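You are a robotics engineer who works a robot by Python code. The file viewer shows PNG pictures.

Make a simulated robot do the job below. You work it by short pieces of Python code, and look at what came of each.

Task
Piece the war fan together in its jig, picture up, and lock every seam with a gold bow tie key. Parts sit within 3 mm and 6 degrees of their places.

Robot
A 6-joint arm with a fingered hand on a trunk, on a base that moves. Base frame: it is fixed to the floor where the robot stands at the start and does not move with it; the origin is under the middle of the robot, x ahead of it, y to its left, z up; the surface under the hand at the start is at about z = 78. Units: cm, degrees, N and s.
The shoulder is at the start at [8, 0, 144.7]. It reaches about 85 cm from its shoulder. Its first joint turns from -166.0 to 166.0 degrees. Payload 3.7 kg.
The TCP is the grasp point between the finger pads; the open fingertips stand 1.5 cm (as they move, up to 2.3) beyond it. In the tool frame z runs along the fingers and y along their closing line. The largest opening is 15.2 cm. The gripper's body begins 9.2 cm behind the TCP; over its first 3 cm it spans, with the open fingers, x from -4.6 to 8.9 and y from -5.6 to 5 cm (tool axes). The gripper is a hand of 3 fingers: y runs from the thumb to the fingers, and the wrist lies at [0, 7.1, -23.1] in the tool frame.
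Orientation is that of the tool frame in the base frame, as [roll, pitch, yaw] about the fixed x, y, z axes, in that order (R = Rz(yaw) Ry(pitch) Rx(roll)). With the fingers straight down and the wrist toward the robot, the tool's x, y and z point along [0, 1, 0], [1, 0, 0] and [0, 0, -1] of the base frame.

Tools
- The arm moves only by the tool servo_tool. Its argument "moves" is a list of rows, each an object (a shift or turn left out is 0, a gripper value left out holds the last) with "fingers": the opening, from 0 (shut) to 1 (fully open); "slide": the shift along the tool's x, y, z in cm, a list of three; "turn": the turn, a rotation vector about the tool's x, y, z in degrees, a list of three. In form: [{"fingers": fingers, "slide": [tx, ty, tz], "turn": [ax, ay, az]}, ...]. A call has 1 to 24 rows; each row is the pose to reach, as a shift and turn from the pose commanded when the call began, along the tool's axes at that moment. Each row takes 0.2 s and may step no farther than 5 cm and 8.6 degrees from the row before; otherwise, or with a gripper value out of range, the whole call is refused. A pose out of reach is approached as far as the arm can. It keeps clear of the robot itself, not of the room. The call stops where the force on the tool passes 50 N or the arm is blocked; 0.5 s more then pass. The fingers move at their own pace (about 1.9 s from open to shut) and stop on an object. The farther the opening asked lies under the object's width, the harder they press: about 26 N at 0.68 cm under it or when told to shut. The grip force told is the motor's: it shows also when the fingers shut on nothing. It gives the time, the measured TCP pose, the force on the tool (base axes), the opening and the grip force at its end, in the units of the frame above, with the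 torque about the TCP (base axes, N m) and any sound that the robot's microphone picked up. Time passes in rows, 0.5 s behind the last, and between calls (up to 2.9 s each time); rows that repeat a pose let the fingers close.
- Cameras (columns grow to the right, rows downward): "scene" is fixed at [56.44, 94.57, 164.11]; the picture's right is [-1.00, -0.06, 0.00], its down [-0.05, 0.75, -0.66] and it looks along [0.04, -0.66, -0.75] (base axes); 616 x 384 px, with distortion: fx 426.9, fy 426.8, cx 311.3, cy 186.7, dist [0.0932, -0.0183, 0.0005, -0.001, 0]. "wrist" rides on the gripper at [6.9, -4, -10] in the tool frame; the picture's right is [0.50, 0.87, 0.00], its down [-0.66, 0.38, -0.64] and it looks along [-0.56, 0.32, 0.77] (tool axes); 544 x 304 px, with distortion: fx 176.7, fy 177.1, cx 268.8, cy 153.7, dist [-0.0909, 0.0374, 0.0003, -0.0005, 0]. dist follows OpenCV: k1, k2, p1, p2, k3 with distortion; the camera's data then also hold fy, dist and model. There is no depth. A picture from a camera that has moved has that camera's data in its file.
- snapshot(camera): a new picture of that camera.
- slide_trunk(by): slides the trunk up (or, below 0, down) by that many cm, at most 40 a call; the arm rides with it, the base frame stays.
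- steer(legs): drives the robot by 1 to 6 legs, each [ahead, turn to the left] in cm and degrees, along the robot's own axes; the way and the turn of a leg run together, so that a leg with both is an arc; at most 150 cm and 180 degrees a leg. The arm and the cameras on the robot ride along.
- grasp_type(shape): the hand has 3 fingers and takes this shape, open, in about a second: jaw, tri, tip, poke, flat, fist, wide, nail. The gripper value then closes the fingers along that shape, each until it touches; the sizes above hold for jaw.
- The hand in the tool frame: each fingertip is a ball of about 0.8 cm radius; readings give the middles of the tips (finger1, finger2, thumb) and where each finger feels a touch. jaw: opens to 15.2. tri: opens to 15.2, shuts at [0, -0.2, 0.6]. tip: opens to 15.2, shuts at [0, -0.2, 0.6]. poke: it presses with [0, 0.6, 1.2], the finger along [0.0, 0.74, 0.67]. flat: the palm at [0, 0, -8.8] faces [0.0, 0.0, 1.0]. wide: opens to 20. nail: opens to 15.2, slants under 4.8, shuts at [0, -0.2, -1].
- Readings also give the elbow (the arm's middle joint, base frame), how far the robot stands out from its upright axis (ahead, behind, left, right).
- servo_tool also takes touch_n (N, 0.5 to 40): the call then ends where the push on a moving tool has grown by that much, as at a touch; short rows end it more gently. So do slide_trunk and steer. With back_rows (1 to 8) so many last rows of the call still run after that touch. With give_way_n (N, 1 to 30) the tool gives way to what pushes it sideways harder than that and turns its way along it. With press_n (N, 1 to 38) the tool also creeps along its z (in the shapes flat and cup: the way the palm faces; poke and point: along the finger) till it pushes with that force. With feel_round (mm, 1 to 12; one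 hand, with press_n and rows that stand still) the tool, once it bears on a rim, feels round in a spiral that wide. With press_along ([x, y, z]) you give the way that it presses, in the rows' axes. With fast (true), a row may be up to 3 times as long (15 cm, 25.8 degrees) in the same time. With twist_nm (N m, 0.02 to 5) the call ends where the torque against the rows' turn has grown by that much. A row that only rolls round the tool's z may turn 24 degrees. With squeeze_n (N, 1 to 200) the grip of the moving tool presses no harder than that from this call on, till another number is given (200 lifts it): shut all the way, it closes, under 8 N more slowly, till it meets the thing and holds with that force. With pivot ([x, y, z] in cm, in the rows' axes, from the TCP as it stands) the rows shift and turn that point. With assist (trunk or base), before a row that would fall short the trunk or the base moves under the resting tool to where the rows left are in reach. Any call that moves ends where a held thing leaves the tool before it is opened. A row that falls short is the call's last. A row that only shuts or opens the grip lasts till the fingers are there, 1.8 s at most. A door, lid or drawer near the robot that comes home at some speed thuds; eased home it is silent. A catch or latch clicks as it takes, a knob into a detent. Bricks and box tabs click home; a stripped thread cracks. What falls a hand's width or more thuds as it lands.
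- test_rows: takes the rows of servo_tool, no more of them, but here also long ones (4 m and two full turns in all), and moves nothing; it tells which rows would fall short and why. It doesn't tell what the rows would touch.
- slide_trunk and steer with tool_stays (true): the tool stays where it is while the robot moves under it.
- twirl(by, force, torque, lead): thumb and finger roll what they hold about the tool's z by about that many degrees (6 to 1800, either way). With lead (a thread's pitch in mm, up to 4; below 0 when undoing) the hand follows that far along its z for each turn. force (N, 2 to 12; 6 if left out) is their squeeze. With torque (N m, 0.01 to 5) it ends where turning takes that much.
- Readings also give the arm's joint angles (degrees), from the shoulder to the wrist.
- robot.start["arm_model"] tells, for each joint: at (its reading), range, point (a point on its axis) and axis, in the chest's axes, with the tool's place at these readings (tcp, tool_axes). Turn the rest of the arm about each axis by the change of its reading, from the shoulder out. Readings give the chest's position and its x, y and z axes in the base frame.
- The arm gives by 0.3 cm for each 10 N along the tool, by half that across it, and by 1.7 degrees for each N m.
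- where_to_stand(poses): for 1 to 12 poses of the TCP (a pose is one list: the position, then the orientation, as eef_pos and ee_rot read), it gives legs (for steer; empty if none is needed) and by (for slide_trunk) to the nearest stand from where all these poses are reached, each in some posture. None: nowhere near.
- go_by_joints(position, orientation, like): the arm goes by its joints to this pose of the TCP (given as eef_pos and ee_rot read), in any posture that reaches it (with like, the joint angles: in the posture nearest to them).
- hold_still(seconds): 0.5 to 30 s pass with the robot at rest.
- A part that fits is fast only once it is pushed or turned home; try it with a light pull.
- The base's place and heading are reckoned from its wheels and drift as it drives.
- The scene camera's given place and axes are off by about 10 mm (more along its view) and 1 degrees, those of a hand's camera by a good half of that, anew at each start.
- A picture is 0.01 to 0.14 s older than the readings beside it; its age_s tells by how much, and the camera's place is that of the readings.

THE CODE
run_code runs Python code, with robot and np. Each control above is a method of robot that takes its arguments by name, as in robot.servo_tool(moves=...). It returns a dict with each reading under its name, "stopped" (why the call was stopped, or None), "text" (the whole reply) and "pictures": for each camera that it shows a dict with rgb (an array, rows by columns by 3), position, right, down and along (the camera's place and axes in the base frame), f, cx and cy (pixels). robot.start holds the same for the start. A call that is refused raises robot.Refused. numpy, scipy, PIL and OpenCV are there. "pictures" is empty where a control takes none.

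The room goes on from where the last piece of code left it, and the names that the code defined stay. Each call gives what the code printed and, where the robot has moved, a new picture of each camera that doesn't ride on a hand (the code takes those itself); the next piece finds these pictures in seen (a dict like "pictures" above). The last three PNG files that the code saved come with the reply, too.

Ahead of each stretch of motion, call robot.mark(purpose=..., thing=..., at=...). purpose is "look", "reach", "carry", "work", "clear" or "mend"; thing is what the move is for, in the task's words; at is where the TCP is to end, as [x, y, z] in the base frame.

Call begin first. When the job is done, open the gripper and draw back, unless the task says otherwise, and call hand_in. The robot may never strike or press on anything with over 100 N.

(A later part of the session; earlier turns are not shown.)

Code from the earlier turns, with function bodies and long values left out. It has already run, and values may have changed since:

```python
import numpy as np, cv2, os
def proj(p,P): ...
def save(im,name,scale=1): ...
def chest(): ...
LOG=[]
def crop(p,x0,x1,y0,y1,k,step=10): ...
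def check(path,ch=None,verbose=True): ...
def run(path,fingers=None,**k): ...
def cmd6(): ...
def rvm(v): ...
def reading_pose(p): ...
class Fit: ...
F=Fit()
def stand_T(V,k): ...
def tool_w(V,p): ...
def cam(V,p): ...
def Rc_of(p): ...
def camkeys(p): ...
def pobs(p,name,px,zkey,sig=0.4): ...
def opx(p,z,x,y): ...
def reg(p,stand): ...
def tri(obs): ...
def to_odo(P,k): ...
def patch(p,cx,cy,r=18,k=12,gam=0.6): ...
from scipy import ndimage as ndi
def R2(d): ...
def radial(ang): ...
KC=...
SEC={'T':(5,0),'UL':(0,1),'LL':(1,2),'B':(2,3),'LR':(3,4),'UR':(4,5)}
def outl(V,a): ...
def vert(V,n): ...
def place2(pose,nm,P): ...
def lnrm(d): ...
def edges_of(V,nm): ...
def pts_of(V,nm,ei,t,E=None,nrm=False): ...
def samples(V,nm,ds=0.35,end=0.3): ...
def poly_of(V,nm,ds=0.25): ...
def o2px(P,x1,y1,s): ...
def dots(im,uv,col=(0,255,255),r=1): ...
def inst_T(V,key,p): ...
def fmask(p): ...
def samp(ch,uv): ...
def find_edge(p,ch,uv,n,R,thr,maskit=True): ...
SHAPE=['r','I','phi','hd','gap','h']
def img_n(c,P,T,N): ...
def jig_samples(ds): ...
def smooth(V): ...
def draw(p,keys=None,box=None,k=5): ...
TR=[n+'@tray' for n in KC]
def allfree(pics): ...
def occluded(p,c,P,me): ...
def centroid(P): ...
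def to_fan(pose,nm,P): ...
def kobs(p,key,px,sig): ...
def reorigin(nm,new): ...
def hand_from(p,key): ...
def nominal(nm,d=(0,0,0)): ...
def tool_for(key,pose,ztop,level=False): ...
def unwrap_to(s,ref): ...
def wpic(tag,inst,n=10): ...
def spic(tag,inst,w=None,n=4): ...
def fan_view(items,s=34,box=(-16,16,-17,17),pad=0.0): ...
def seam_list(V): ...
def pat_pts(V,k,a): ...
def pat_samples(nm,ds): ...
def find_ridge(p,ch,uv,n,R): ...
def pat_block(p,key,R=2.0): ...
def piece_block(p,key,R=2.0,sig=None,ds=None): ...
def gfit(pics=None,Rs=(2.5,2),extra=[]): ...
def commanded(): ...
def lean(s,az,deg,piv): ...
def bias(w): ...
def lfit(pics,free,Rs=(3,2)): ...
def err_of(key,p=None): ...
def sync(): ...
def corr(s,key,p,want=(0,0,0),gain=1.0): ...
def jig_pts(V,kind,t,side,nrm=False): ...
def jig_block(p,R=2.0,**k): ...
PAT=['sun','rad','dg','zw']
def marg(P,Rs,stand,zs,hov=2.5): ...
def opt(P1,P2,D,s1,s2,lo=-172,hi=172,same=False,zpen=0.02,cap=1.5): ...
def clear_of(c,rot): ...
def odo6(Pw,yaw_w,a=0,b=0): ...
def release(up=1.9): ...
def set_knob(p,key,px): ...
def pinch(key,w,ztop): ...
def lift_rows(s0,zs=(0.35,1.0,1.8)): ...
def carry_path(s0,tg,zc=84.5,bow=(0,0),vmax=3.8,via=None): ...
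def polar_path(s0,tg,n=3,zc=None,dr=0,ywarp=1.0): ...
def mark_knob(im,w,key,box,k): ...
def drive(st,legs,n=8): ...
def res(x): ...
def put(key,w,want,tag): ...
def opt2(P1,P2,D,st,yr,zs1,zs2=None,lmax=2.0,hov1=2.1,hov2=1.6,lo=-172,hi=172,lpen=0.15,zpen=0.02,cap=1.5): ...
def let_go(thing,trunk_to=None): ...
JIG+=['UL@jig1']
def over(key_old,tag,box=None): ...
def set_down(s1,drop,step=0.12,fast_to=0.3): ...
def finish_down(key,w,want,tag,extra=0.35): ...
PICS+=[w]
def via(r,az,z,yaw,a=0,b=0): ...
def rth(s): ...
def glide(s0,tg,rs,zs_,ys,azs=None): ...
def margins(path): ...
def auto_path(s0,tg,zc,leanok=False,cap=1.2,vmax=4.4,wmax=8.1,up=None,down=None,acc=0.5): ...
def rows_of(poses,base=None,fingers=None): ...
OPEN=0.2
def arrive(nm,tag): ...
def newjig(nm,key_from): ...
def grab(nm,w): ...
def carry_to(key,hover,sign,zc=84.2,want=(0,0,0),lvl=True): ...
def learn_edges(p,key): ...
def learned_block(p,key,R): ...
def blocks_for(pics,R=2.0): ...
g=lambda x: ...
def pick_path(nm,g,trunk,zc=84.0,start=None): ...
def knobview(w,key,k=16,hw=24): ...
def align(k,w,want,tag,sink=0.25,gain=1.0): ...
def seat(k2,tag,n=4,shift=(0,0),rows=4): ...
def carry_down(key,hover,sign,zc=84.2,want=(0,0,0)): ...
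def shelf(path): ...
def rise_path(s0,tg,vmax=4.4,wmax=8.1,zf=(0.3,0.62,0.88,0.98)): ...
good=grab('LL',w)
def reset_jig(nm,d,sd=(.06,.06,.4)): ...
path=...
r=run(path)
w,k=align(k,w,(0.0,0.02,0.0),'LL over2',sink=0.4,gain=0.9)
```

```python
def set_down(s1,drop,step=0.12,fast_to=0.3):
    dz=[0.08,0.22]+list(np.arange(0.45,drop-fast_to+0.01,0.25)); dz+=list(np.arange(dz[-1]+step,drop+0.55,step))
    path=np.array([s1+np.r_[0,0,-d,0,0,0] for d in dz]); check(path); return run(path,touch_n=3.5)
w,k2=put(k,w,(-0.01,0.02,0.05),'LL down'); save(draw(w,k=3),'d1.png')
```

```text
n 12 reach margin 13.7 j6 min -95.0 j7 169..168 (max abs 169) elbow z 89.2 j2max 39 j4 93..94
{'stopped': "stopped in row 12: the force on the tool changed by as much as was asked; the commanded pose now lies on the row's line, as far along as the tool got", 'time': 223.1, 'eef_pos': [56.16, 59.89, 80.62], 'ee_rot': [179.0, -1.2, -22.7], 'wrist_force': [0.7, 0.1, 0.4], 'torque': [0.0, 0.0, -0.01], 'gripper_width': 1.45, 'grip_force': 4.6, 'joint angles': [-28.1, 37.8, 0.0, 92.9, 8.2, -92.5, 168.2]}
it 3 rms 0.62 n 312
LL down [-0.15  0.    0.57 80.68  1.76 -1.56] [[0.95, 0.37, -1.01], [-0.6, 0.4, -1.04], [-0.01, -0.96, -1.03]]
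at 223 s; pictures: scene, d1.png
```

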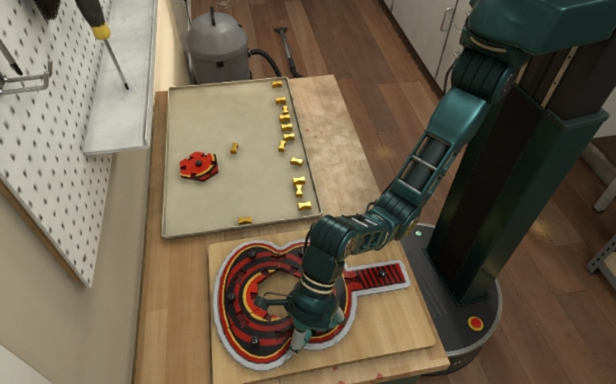

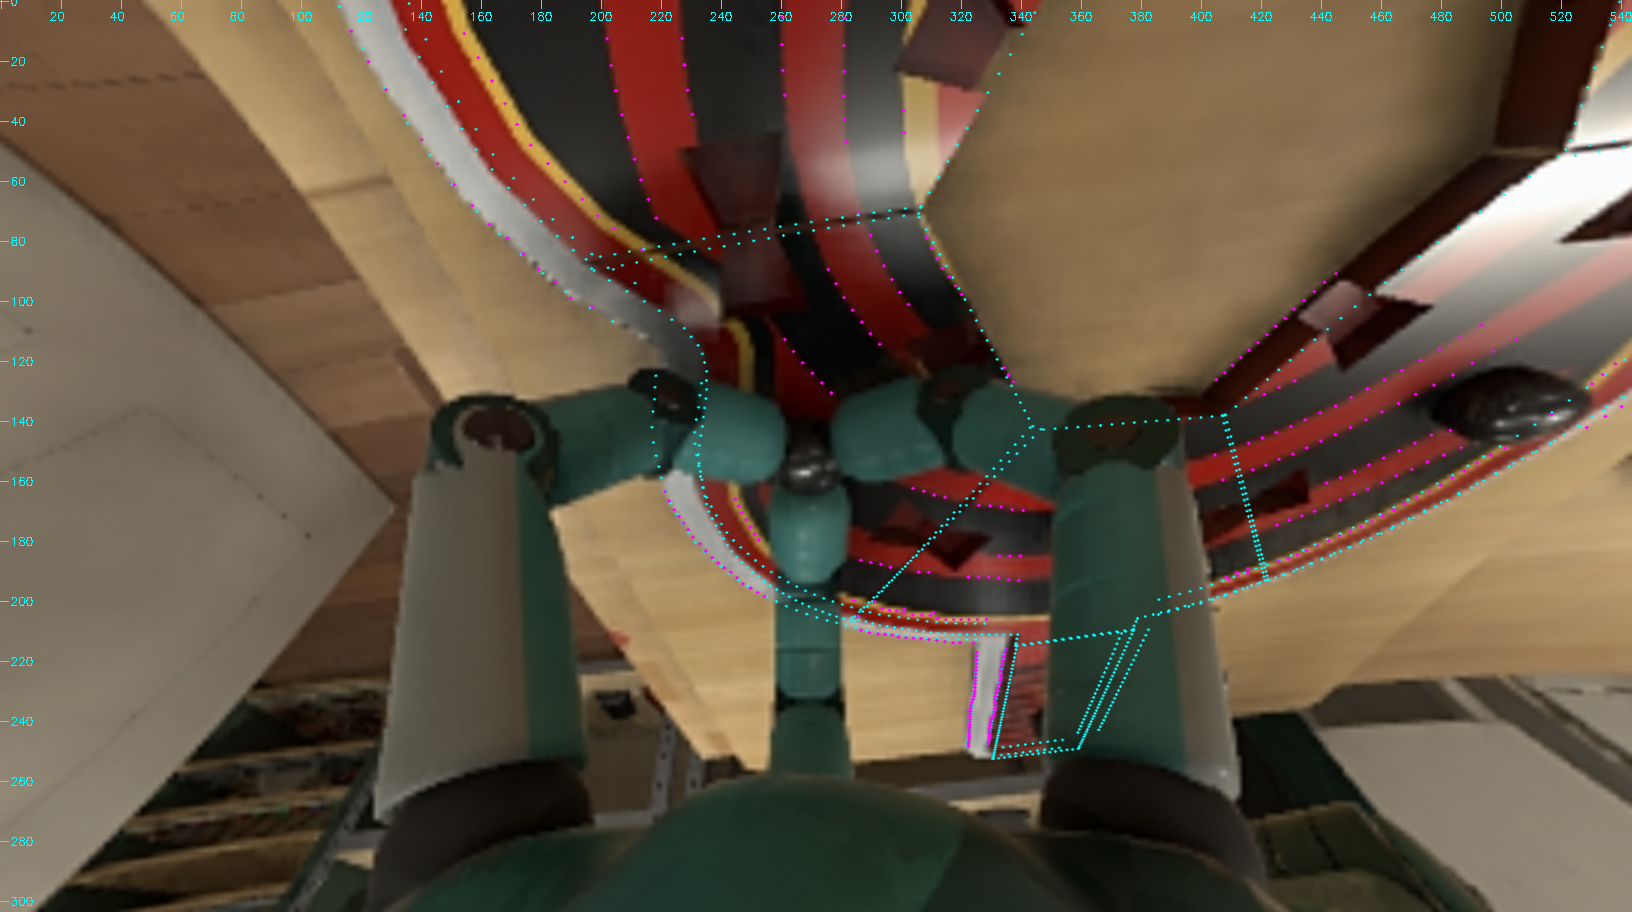

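```python
save(crop(dict(rgb=g(w['rgb'])),170,370,30,225,7),'d1.png')
F.add('LL@jig1',nominal('LL',(-0.02,0.02,0.1)),[.06,.06,.5]); kLL=newjig('LL','LL@jig1'); reset_jig('LL',(-0.02,0.02,0.1))
gC=(270,0,0)
rel=release(); s0,tg,dz=pick_path('C',gC,chest()[0][2],start=rel[-1])
path,m=auto_path(s0,tg,84.3,False,vmax=4.4); print(path.round(1),dz)
```

```text
yaw -22.7104726241398 -73.91107588309286 j7 [168.63495981 159.74656619]
shape [ 0.2  0.1  0.1  0.  -0.  -0.  -0.  -0.  -0.1] worst margin 1.18
n 15 reach margin 1.4 j6 min -95.5 j7 168..160 (max abs 168) elbow z 90.5 j2max 64 j4 38..93
[[ 57.8  59.3  82.9 -24.3  -1.    1.2]
 [ 60.9  58.   83.7 -27.4  -0.9   1.1]
 [ 64.7  55.9  84.  -31.4  -0.8   1. ]
 [ 68.3  53.4  84.2 -35.3  -0.7   0.9]
 [ 71.6  50.7  84.3 -39.2  -0.7   0.8]
 [ 74.8  47.7  84.3 -43.2  -0.6   0.7]
 [ 77.7  44.4  84.3 -47.   -0.5   0.6]
 [ 80.4  41.   84.3 -50.8  -0.4   0.5]
 [ 82.8  37.4  84.3 -54.7  -0.4   0.4]
 [ 84.9  33.7  84.3 -58.6  -0.3   0.3]
 [ 86.8  29.7  84.1 -62.3  -0.2   0.3]
 [ 88.4  25.7  83.8 -66.   -0.1   0.2]
 [ 89.7  21.6  83.2 -69.8  -0.1   0.1]
 [ 90.4  18.4  82.1 -72.5  -0.    0. ]
 [ 90.8  16.8  81.5 -73.9  -0.    0. ]] 0.0
at 223 s; pictures: scene, d1.png
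```

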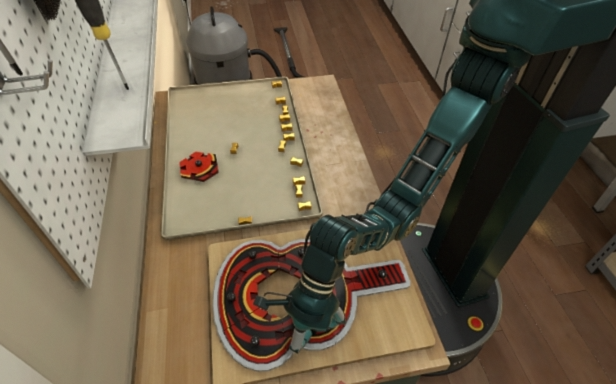

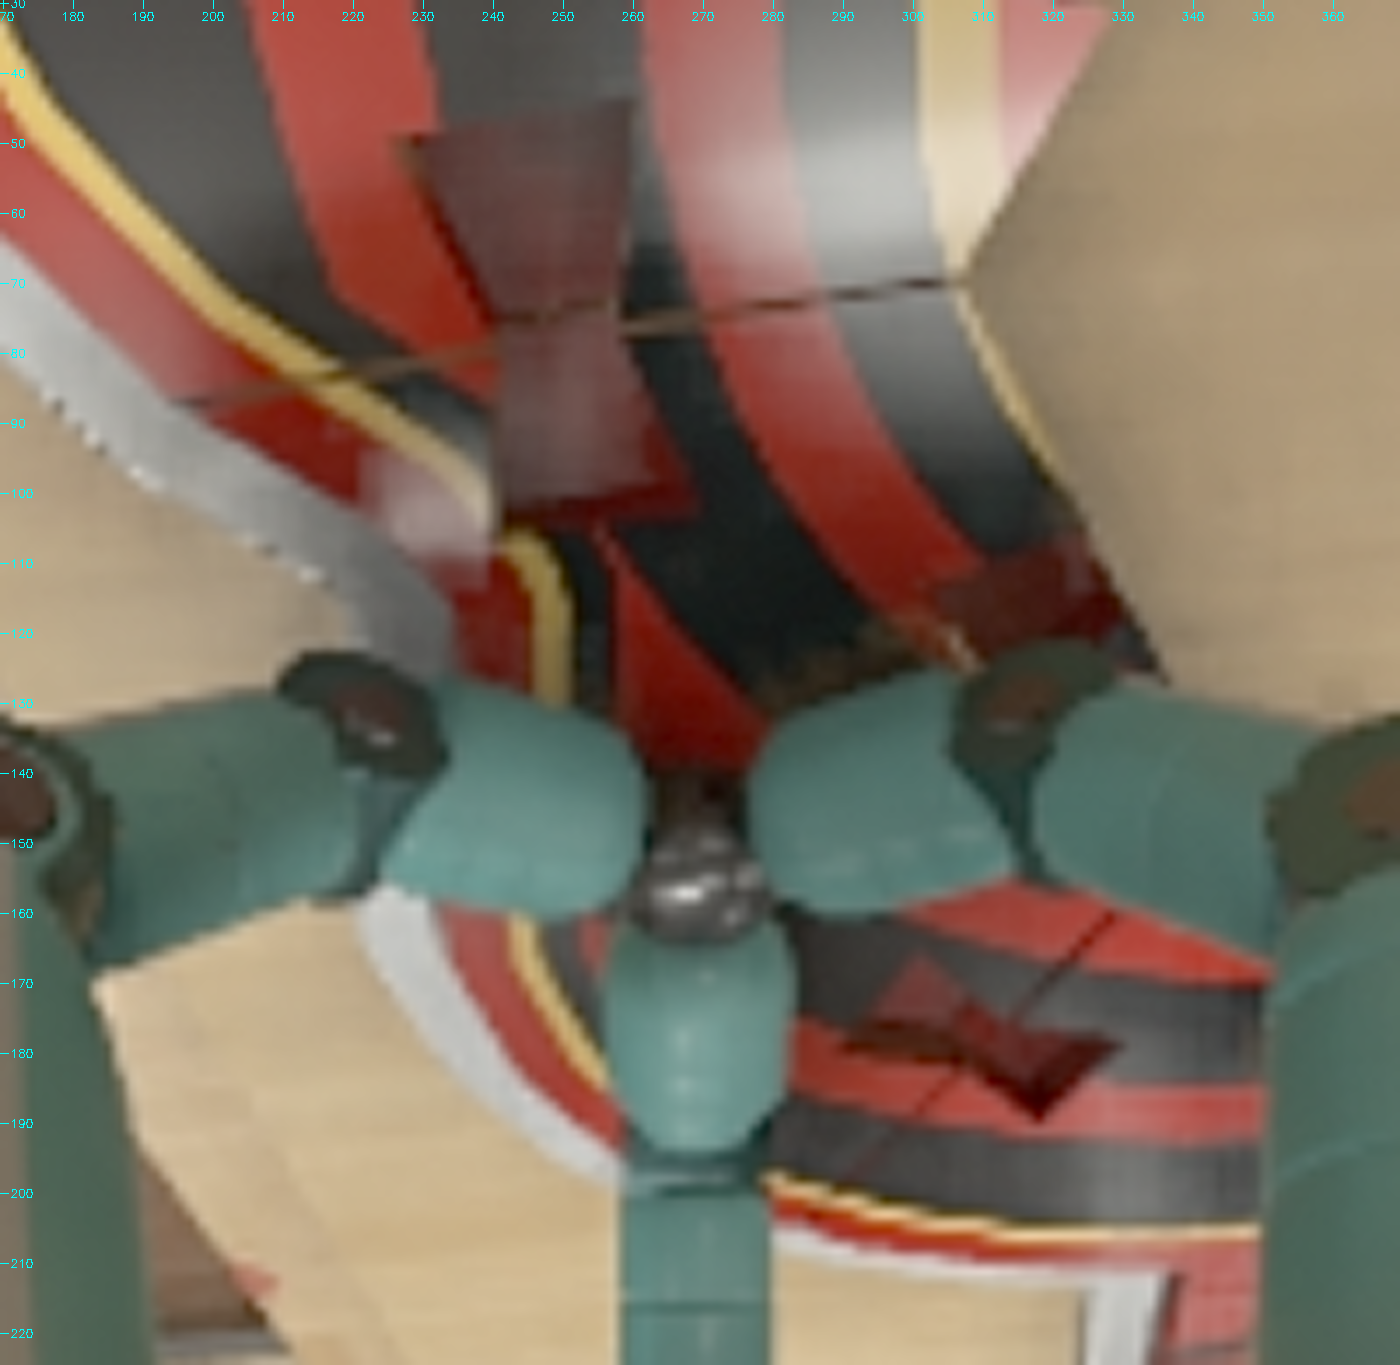

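```python
r=let_go('lower left piece of the fan'); assert r['gripper_width']>2.5
w0=wpic('LL left',JIG); PICS.append(w0)
robot.mark(purpose='reach',thing='centre piece of the fan',at=[float(tg[0]),float(tg[1]),79.4])
r=run(path,fingers=OPEN); assert r['stopped'] is None
def arrive(nm,tag):
    w=wpic(tag,TR); s=spic(tag,JIG); PICS.extend([w,s]); lfit([w],[nm+'@tray']); F.show(nm+'@tray',w['id'])
    save(mark_knob(draw(w,k=3),w,nm+'@tray',(0,0,0,0),3),'d1.png'); return w
w=arrive('C','C hover'); save(knobview(w,'C@tray'),'d2.png')
```

```text
{'stopped': None, 'time': 225.5, 'eef_pos': [56.31, 59.75, 82.51], 'ee_rot': [179.0, -1.3, -22.8], 'wrist_force': [-0.3, -0.5, -0.6], 'torque': [0.0, 0.02, 0.03], 'gripper_width': 3.1, 'grip_force': 0.1, 'joint angles': [-28.0, 39.7, 0.0, 94.1, 8.3, -95.5, 168.5]}
{'stopped': None, 'time': 229.0, 'eef_pos': [90.61, 16.58, 81.36], 'ee_rot': [179.6, -0.1, -74.3], 'wrist_force': [-0.2, 0.2, -0.5], 'torque': [0.01, -0.02, -0.02], 'gripper_width': 3.1, 'grip_force': 0.0, 'joint angles': [27.3, 64.2, 0.0, 37.8, 12.9, -64.3, 159.9]}
it 2 rms 0.49 n 54
C@tray [ 92.4   15.24 -35.2 ] +- [0.1  0.1  0.28]
w64 [-0.    0.   -0.03  0.    0.01 -0.  ] +- [0.1  0.1  0.03 0.1  0.1  0.1 ]
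knob px 265.6 137.4
knob px 265.6 137.4
at 229 s; pictures: scene, d1.png, d2.png
```

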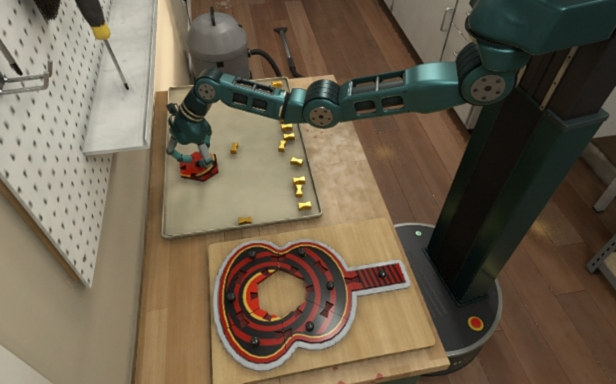

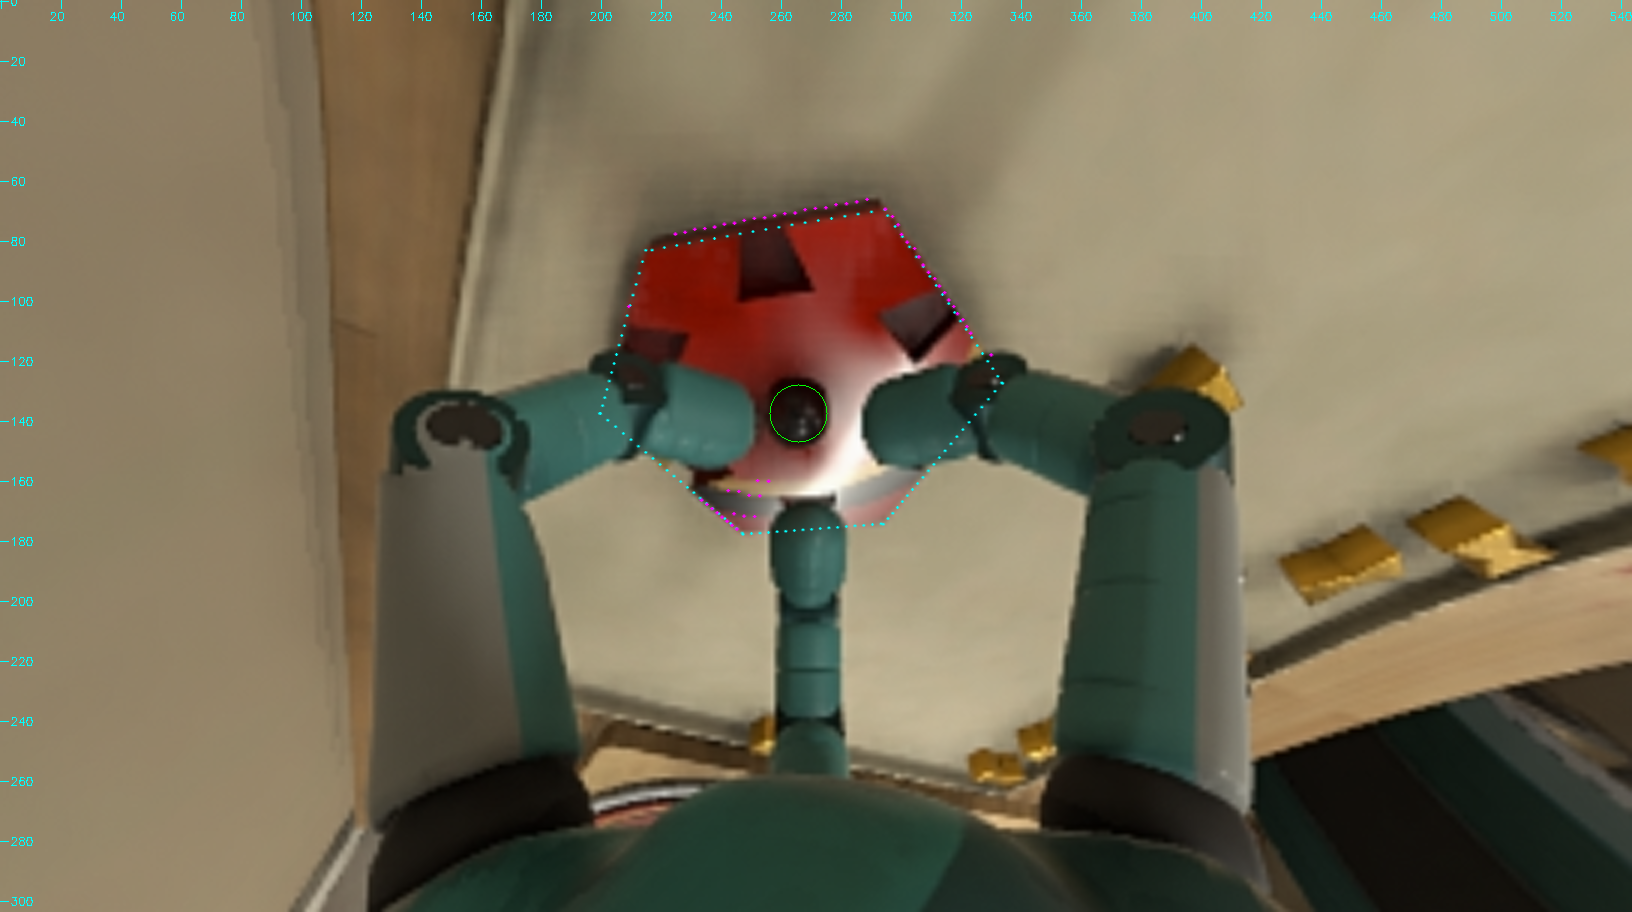

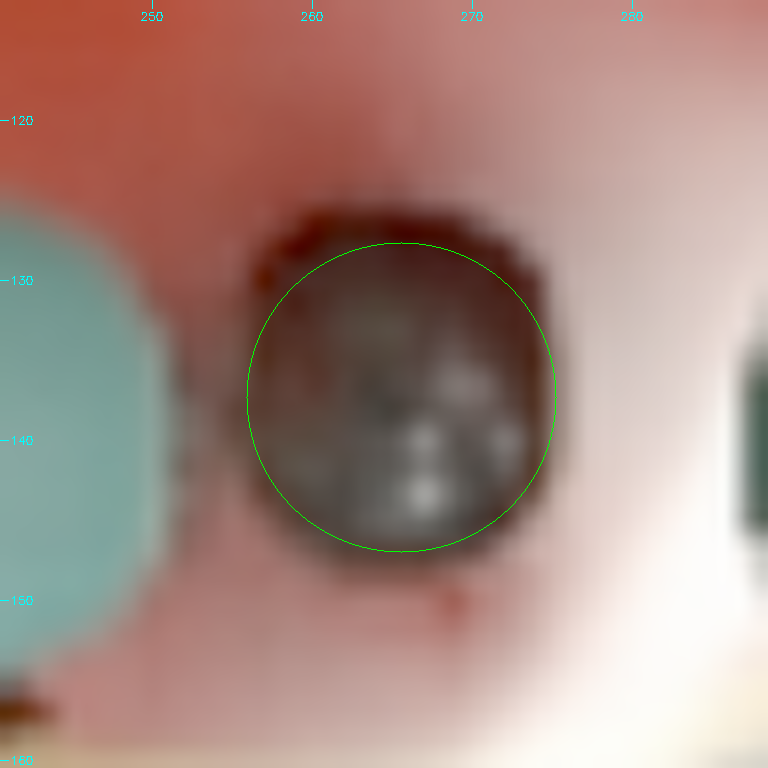

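```python
set_knob(w,'C@tray',(265.3,138.1)); good=grab('C',w)
if good:
    path,m=carry_to('C@hand',1.7,+1,zc=84.6,want=(0.0,0,0)); print(path.round(1),m)
```

```text
C knob [ 1.36 -0.19] -> [ 1.29 -0.16]
shift [ 0.18  0.14 -1.9 ]
n 10 reach margin 0.9 j6 min -64.0 j7 159..158 (max abs 159) elbow z 102.2 j2max 64 j4 34..38
{'stopped': "stopped in row 10: the force on the tool changed by as much as was asked; the commanded pose now lies on the row's line, as far along as the tool got", 'time': 231.7, 'eef_pos': [90.86, 16.79, 79.49], 'ee_rot': [179.6, -0.1, -74.3], 'wrist_force': [0.0, 0.2, 1.4], 'torque': [0.04, -0.03, 0.03], 'gripper_width': 3.13, 'grip_force': 0.1, 'joint angles': [27.1, 64.7, 0.0, 32.5, 13.4, -59.6, 158.9]}
{'stopped': None, 'time': 233.4, 'eef_pos': [90.78, 16.81, 79.44], 'ee_rot': [179.6, -0.1, -74.3], 'wrist_force': [0.5, 0.0, 3.1], 'torque': [-0.05, 0.01, 0.01], 'gripper_width': 1.56, 'grip_force': 5.1, 'joint angles': [27.1, 64.6, 0.0, 32.4, 13.3, -59.4, 158.8]}
[[1.29, 0.68, -0.97], [-1.24, 0.64, -1.16], [-0.05, -1.61, -1.1]] [[0.9, 0.49, -0.81], [-0.7, 0.47, -1.01], [-0.03, -1.08, -0.87]]
it 2 rms 0.36 n 71
[-0.02  0.02 -0.25  0.32 -0.09 39.97]
grip good True
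shape [0. 0. 0. 0. 0. 0. 0. 0. 0.] worst margin 1.20
n 15 reach margin 1.2 j6 min -97.6 j7 160..161 (max abs 162) elbow z 89.6 j2max 65 j4 37..96
[[ 90.8  16.8  79.5 -74.3  -0.4   0.1]
 [ 90.8  16.8  80.2 -74.3  -0.4   0.1]
 [ 90.8  16.8  81.5 -74.3  -0.4   0.1]
 [ 90.3  18.5  83.1 -72.5  -0.4   0.1]
 [ 89.1  22.   84.  -68.9  -0.4   0.1]
 [ 87.7  25.5  84.3 -65.1  -0.4   0.1]
 [ 86.1  28.9  84.5 -61.2  -0.4   0.1]
 [ 84.3  32.2  84.6 -57.2  -0.4   0.1]
 [ 82.3  35.4  84.6 -53.2  -0.4   0.1]
 [ 80.   38.5  84.6 -49.1  -0.4   0.1]
 [ 77.6  41.4  84.6 -45.   -0.4   0.1]
 [ 75.   44.1  84.6 -40.7  -0.3   0.1]
 [ 72.1  46.6  84.5 -36.4  -0.3   0.1]
 [ 69.2  49.   84.2 -32.1  -0.3   0.1]
 [ 66.1  51.   83.7 -27.6  -0.3   0.1]
 [ 64.   52.2  82.8 -24.8  -0.3   0.1]
 [ 63.   52.8  82.2 -23.4  -0.3   0.1]] 1.1988291726162146
at 233 s; pictures: scene, d2.png
```

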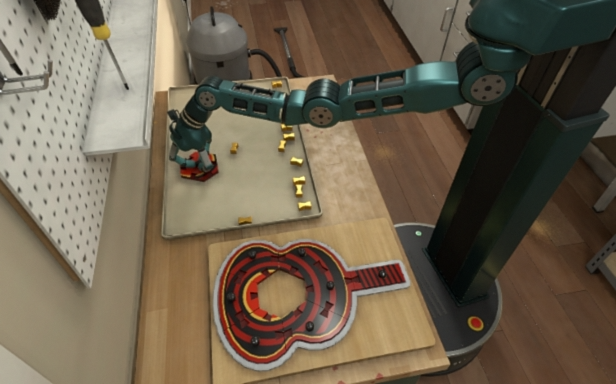

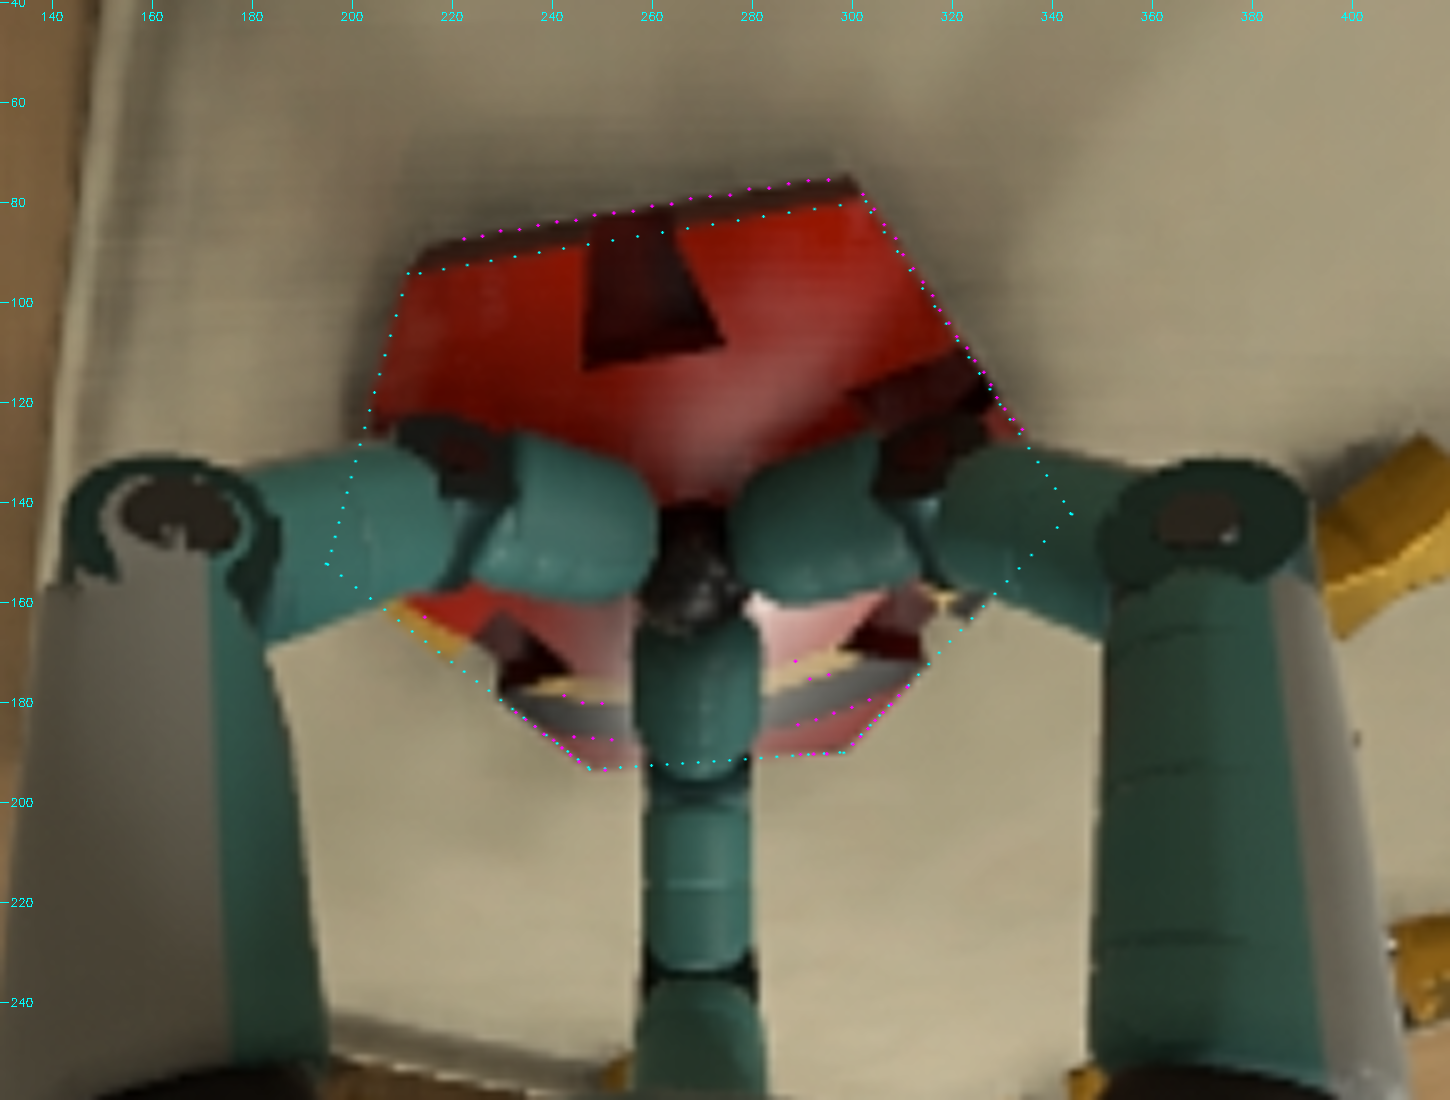

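```python
print(SHAPE,PAT,SEC)
SEAMS=['c%d'%i for i in range(6)]+['r%d'%i for i in range(6)]+['h']
F.add('pk',[0.48,0.9,1.68],[.1,.1,.1],over=True); F.add('po',np.zeros(13),0.15,over=True); F.add('bp',[0.0],[0.3],over=True)
def seam_frames(V,nm):
    """for each seam of the piece: id, centre, unit along the seam, unit into the piece (fan axes)"""
    SL=seam_list(V); out=[]
    for e in edges_of(V,nm):
        if e[0]=='seg' and e[3]:
            A,B=SL[e[3]]; d=(B-A)/np.linalg.norm(B-A); out.append((e[3],(A+B)/2+d*V['po'][SEAMS.index(e[3])],d,lnrm(e[2]-e[1])))
    return out
def pocket_pts(V,nm,si,ed,t,nrm=False):
    a,b,l=V['pk']; SF=seam_frames(V,nm); M=np.array([s[1] for s in SF])[si]; D=np.array([s[2] for s in SF])[si]; N=np.array([s[3] for s in SF])[si]
    u=np.where(ed==0,t*b,ed*(a+(b-a)*t)); v=np.where(ed==0,l,l*t); P=M+D*u[:,None]+N*v[:,None]
    if not nrm: return P
    h=np.hypot(l,b-a); nu=np.where(ed==0,0,ed*l/h); nv=np.where(ed==0,1,-(b-a)/h)
    return P,D*nu[:,None]+N*nv[:,None]
def col_edge(p,uv,n,R):
    s=np.arange(-R-2.5,R+2.51,0.25); tg=np.stack([-n[:,1],n[:,0]],-1); Q=uv[:,None]+s[None,:,None]*n[:,None]
    pr=np.stack([sum(samp(p['rgb'][...,c],Q+k*tg[:,None]) for k in (-.8,0,.8))/3 for c in range(3)],-1)
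    gr=ndi.gaussian_filter1d(pr,2.0,axis=1,order=1)*4; gm=np.linalg.norm(gr,axis=-1); ar=np.arange(len(uv))
    i=np.where(np.abs(s)[None]<=R,gm*np.exp(-0.5*(s/(1.5*R))**2)[None],-1).argmax(1); pk=gm[ar,i]
    gp=np.einsum('nsc,nc->ns',gr,gr[ar,i]/np.maximum(pk,1e-6)[:,None]); win=np.abs(s[None]-s[i][:,None])<=1.5
    wg=np.clip(gp-0.35*pk[:,None],0,None)*win; off=(wg*s).sum(1)/np.maximum(wg.sum(1),1e-9); q=uv+off[:,None]*n; H,W=p['rgb'].shape[:2]
    ok=(np.abs(s[i])<R-0.1)&(q[:,0]>3)&(q[:,0]<W-4)&(q[:,1]>3)&(q[:,1]<H-4); fm=fmask(p).astype(np.float32)
    for d in (-1.5,0,1.5): ok&=samp(fm,q+d*n)<0.1
    ci=np.stack([samp(p['rgb'][...,c],q-1.7*n) for c in range(3)],-1); co=np.stack([samp(p['rgb'][...,c],q+1.7*n) for c in range(3)],-1)
    return off,ok,pk,ci,co
def pocket_block(p,key,R=2.0):
    V=F.v; nm=key.split('@')[0]; c=cam(V,p); Rw,tw=inst_T(V,key,p); none=(lambda V:np.zeros(0)),[]
    if p['id'][0]=='s': return none
    SF=seam_frames(V,nm); L=[(i,e,t) for i,s in enumerate(SF) if s[0] not in p.get('filled',[]) for e in (-1,0,1) for t in (np.linspace(-.72,.72,7) if e==0 else np.linspace(.2,.82,6))]
    if not L: return none
    si,ed,t=[np.array(x) for x in zip(*L)]; P2,N2=pocket_pts(V,nm,si,ed,t,True); z=0*t
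    P=np.c_[P2-KC[nm],z]@Rw.T+tw; N=np.c_[N2,z]@Rw.T; uv,n=img_n(c,P,np.cross(Rw[:,2],N),N)
    ok=(uv[:,0]>2)&(uv[:,0]<542)&(uv[:,1]>2)&(uv[:,1]<302)
    if not ok.any(): return none
    si,ed,t,P,N,uv,n=[x[ok] for x in (si,ed,t,P,N,uv,n)]
    scale=np.abs(np.sum((proj(c,P+0.3*N)-uv)*n,1))/0.3
    off,ok,pk,ci,co=col_edge(p,uv,n,R)
    wall=np.sum((c['position']-P)*N,1)<0           # the pocket's wall faces the camera
    brighter=co.sum(1)-ci.sum(1)
    ok&=(pk>7)&(scale>5.5)&(ci[:,0]>ci[:,1]+3)&(ci[:,1]<150)&(~wall|(brighter>30))
    kb=tw+Rw[:,2]*0.4; ok&=np.linalg.norm(uv-proj(c,kb),axis=1)>1.1*c['f']/np.linalg.norm(kb-c['position'])+1.5
    ok&=~occluded(p,c,P,key)
    for mk in p.get('hide',[]): ok&=np.linalg.norm(uv-mk[:2],axis=1)>mk[2]
    si,ed,t,n,sg,m=si[ok],ed[ok],t[ok],n[ok],np.sign(brighter[ok]),(uv+off[:,None]*n)[ok]
    def fn(V):
        if len(t)==0: return np.zeros(0)
        Rw,tw=inst_T(V,key,p); P=np.c_[pocket_pts(V,nm,si,ed,t)-KC[nm],0*t]@Rw.T+tw
        return (np.sum((proj(cam(V,p),P)-m)*n,1)+sg*V['bp'][0])/0.5
    me=p.setdefault('meas',{}); me[key]=(np.vstack([me[key][0],m]) if key in me else m,uv)
    return fn,camkeys(p)+SHAPE+['pk','po','bp',key,'ztop','zj']
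def draw_pk(p,box=None,k=5,keys=None):
    im=draw(p,keys,box,k); x0,x1,y0,y1=box or (0,p['rgb'].shape[1],0,p['rgb'].shape[0]); c=cam(F.v,p)
    for key in keys or p['inst']:
        if key=='jig' or key[0]=='K': continue
        nm=key.split('@')[0]; R,t=inst_T(F.v,key,p)
        L=[(i,e,tt) for i in range(len(seam_frames(F.v,nm))) for e in (-1,0,1) for tt in (np.linspace(-1,1,9) if e==0 else np.linspace(0,1,8))]
        si,ed,tt=[np.array(x) for x in zip(*L)]; Q=pocket_pts(F.v,nm,si,ed,tt)-KC[nm]
        dots(im,(proj(c,np.c_[Q,0*tt]@R.T+t)-[x0,y0]+.5)*k-.5,(0,255,0),0.9)
    return im
print([(p['id'],p['tag']) for p in PICS])
save(draw_pk(LOG[65],(170,370,50,210),7),'d1.png'); lfit([LOG[63]],[]); save(draw_pk(LOG[63],k=3),'d2.png'); lfit([LOG[56]],[]); save(draw_pk(LOG[56],k=3),'d3.png')
```

```text
['r', 'I', 'phi', 'hd', 'gap', 'h'] ['sun', 'rad', 'dg', 'zw'] {'T': (5, 0), 'UL': (0, 1), 'LL': (1, 2), 'B': (2, 3), 'LR': (3, 4), 'UR': (4, 5)}
[('s0', 'start'), ('w0', 'start'), ('w1', 'under'), ('w2', 'S1arr'), ('w3', 'UR far'), ('w5', 'UR hover'), ('w7', 'UR touch2'), ('w9', 'nail open'), ('w10', 'nail pre'), ('w12', 'nail grip'), ('w13', 'UR lifted'), ('w14', 'UR over jig'), ('s6', 'UR over jig'), ('w15', 'UR low'), ('w16', 'UR down'), ('s7', 'UR low'), ('s8', 'UR down'), ('w17', 'B hover'), ('w18', 'B grip'), ('w19', 'B over stage'), ('w20', 'B staged'), ('w21', 'UL hover'), ('s12', 'UL hover'), ('w22', 'UL grip'), ('w23', 'UL parked'), ('w24', 'S2 arrived'), ('s13', 'S2 arrived'), ('w25', 'UL over'), ('s14', 'UL over'), ('w26', 'UL down'), ('w27', 'UL placed'), ('w28', 'B hover2'), ('s15', 'B hover2'), ('w30', 'B over'), ('w32', 'B down2'), ('w33', 'H hover'), ('s17', 'H hover'), ('w34', 'H grip'), ('w35', 'H over'), ('w36', 'H over2'), ('w41', 'T high'), ('w42',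 'T hover'), ('s20', 'T hover'), ('w43', 'T grip'), ('w44', 'T over'), ('w45', 'T over2'), ('w47', 'T seat'), ('w48', 'T left'), ('w49', 'LR high'), ('w50', 'LR hover'), ('s23', 'LR hover'), ('w51', 'LR grip'), ('w52', 'LR over'), ('w53', 'LR over2'), ('w56', 'LR left'), ('w57', 'LL high'), ('w58', 'LL hover'), ('s26', 'LL hover'), ('w59', 'LL grip'), ('w60', 'LL over'), ('w61', 'LL over2'), ('w63', 'LL left'), ('w64', 'C hover'), ('s29', 'C hover'), ('w65', 'C grip')]
it 3 rms 0.71 n 352
it 3 rms 0.47 n 413
at 233 s; pictures: d1.png, d2.png, d3.png
```

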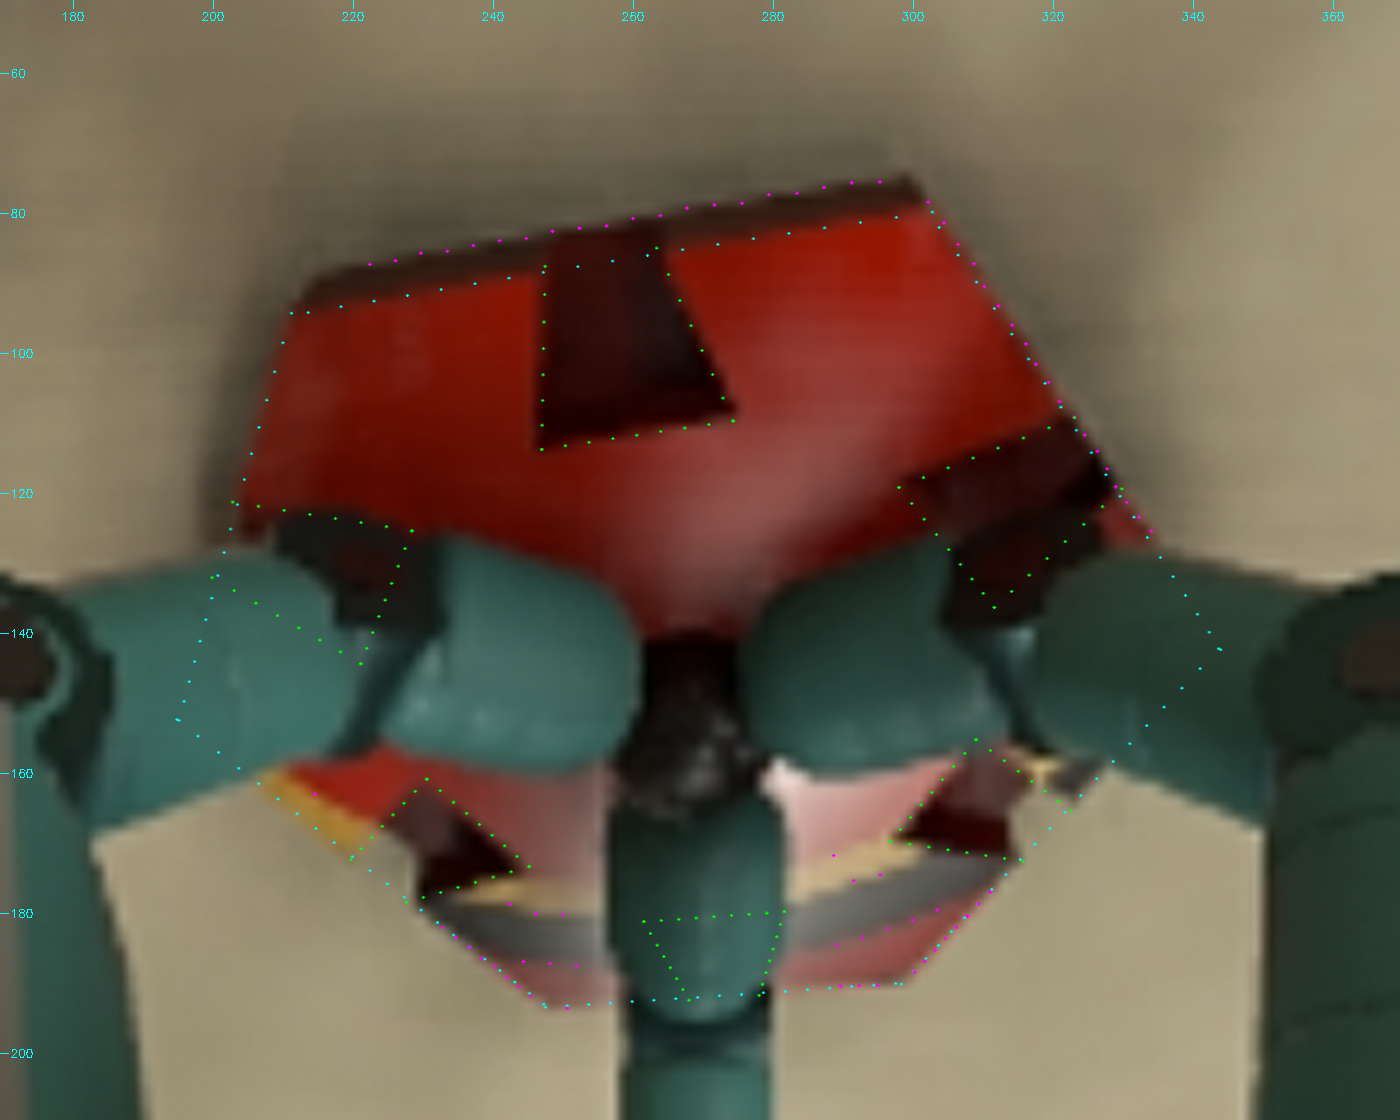

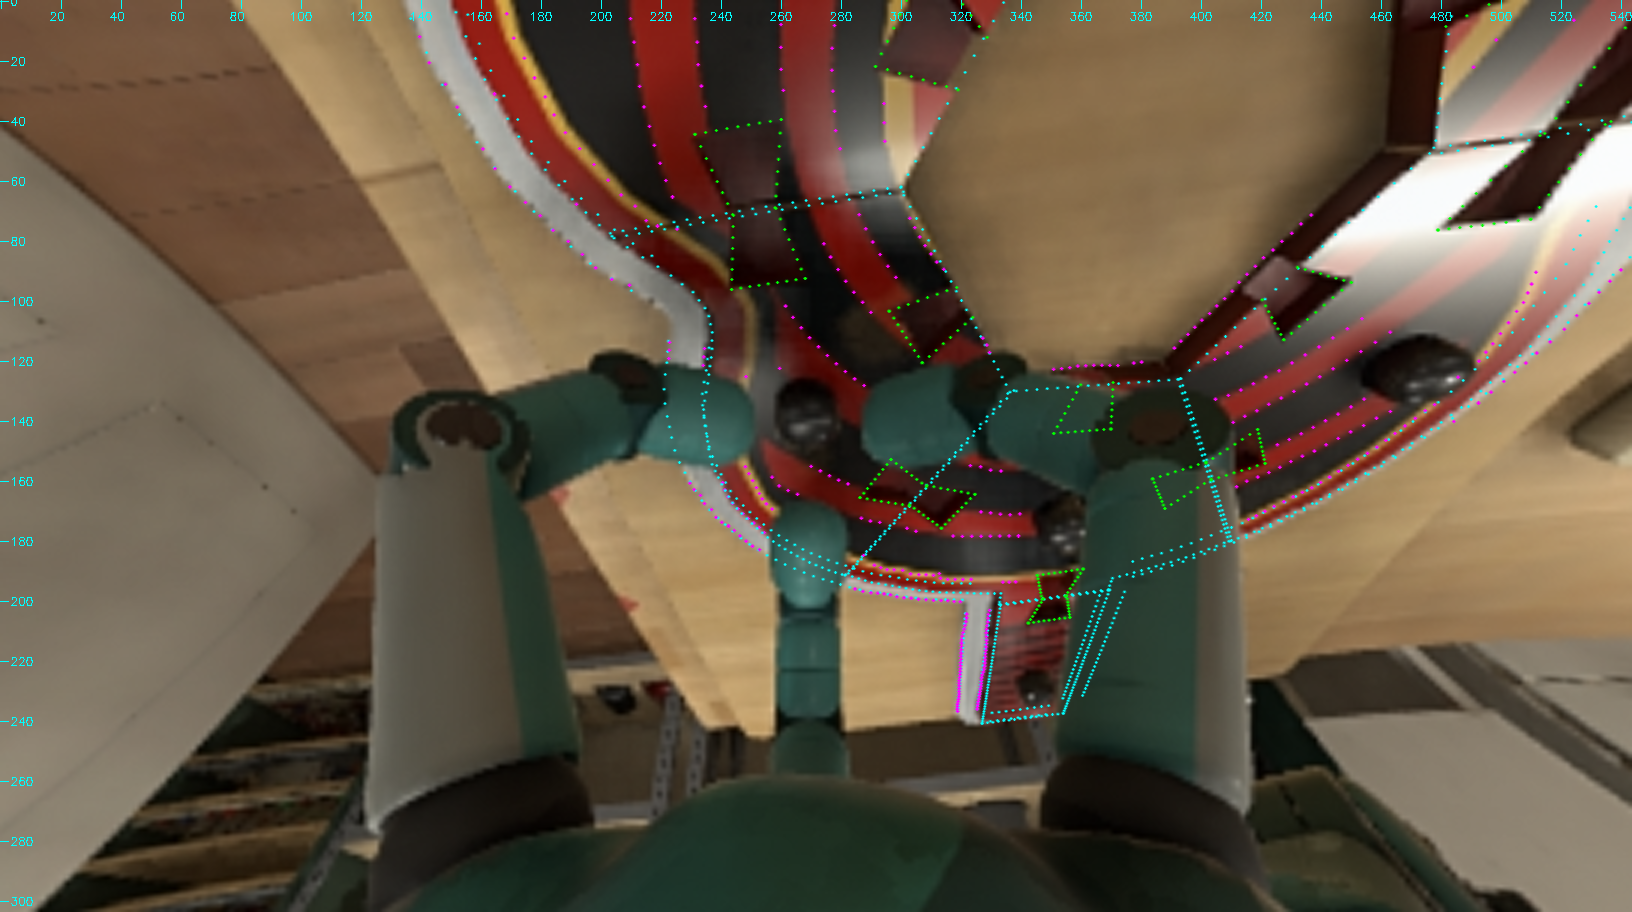

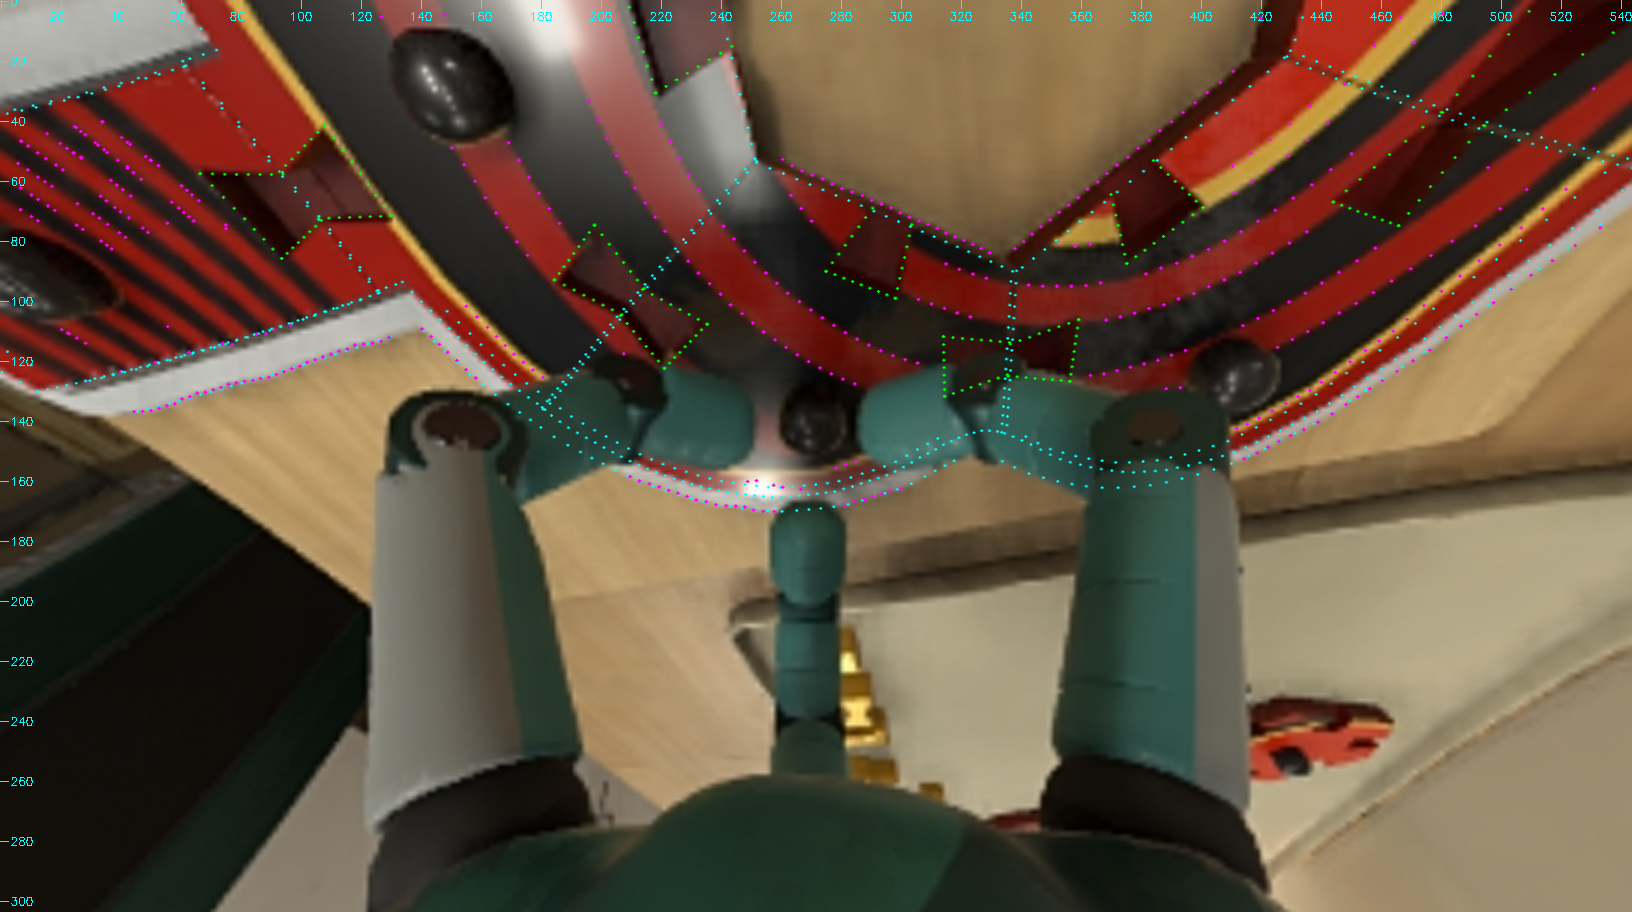

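```python
import time
def blocks_for(pics,R=2.0):
    B=[]
    for p in pics:
        Rr=R if p['id'][0]=='w' else min(R,1.6)
        for key in p.get('inst',[]):
            if key=='jig': B.append(jig_block(p,Rr))
            elif key[0]=='K': B.append(key_block(p,key,Rr))
            else:
                B.append(piece_block(p,key,Rr))
                if key[0]!='H': B.append(pat_block(p,key,Rr))
                elif p['id'][0]=='w' and 'tray' not in key: B.append(learned_block(p,key,Rr))
                if p['id'][0]=='w': B.append(pocket_block(p,key,Rr))
    return B
t0=time.time(); BK={k:v.copy() for k,v in F.v.items()}
gfit(Rs=(2.5,),extra=['pk','po','bp']); print(time.time()-t0)
F.show('pk','po','bp','wc','I','phi','gap','clr','h','zj','ztop','jig','hd','st2')
print({k:err_of(k)[:3] for k in JIG if k!='jig'})
```

```text
it 2 rms 0.59 n 26122
58.50616431236267
pk [0.51 0.97 1.65] +- [0. 0. 0.]
po [ 0.   -0.01 -0.01 -0.01 -0.    0.01  0.04  0.03  0.03  0.02  0.02  0.02 -0.01] +- [0.01 0.01 0.01 0.01 0.01 0.01 0.01 0.01 0.01 0.01 0.01 0.01 0.01]
bp [-0.12] +- [0.01]
wc [ 0.38 -0.26 -0.74  0.25 -0.36 -0.11] +- [0.01 0.01 0.01 0.02 0.03 0.03]
I [ 6.23  2.53  2.01  5.54 -3.7   2.72 -4.09 -2.18  1.03 -5.93  6.15 -3.08] +- [0.01 0.01 0.01 0.01 0.01 0.01 0.01 0.01 0.01 0.01 0.01 0.01]
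phi [ 23.68  79.88 142.85 208.51 273.06 330.66] +- [0.04 0.06 0.04 0.04 0.07 0.04]
gap [0.08] +- [0.01]
clr [0.16] +- [0.]
h [1.06] +- [0.]
zj [79.78] +- [0.01]
ztop [79.6] +- [0.02]
jig [64.06 51.72 15.34] +- [0.02 0.02 0.05]
hd [  2.24 -14.2  -25.59] +- [0.   0.01 0.01]
st2 [ 1.49  0.07 -1.14] +- [0.04 0.05 0.05]
{'UR@jig2': array([-0.02, -0.06,  0.15]), 'UL@jig2': array([0.03, 0.07, 0.02]), 'B@jig133': array([-0.01, -0.05, -0.02]), 'H@jig141': array([-0.02, -0.05,  0.38]), 'T@jig148': array([-0.04, -0.06,  0.18]), 'LR@jig156': array([-0.06, -0.02, -0.15]), 'LL@jig163': array([-0.04, -0.  ,  0.46])}
at 233 s; pictures: none, as the robot has not moved
```

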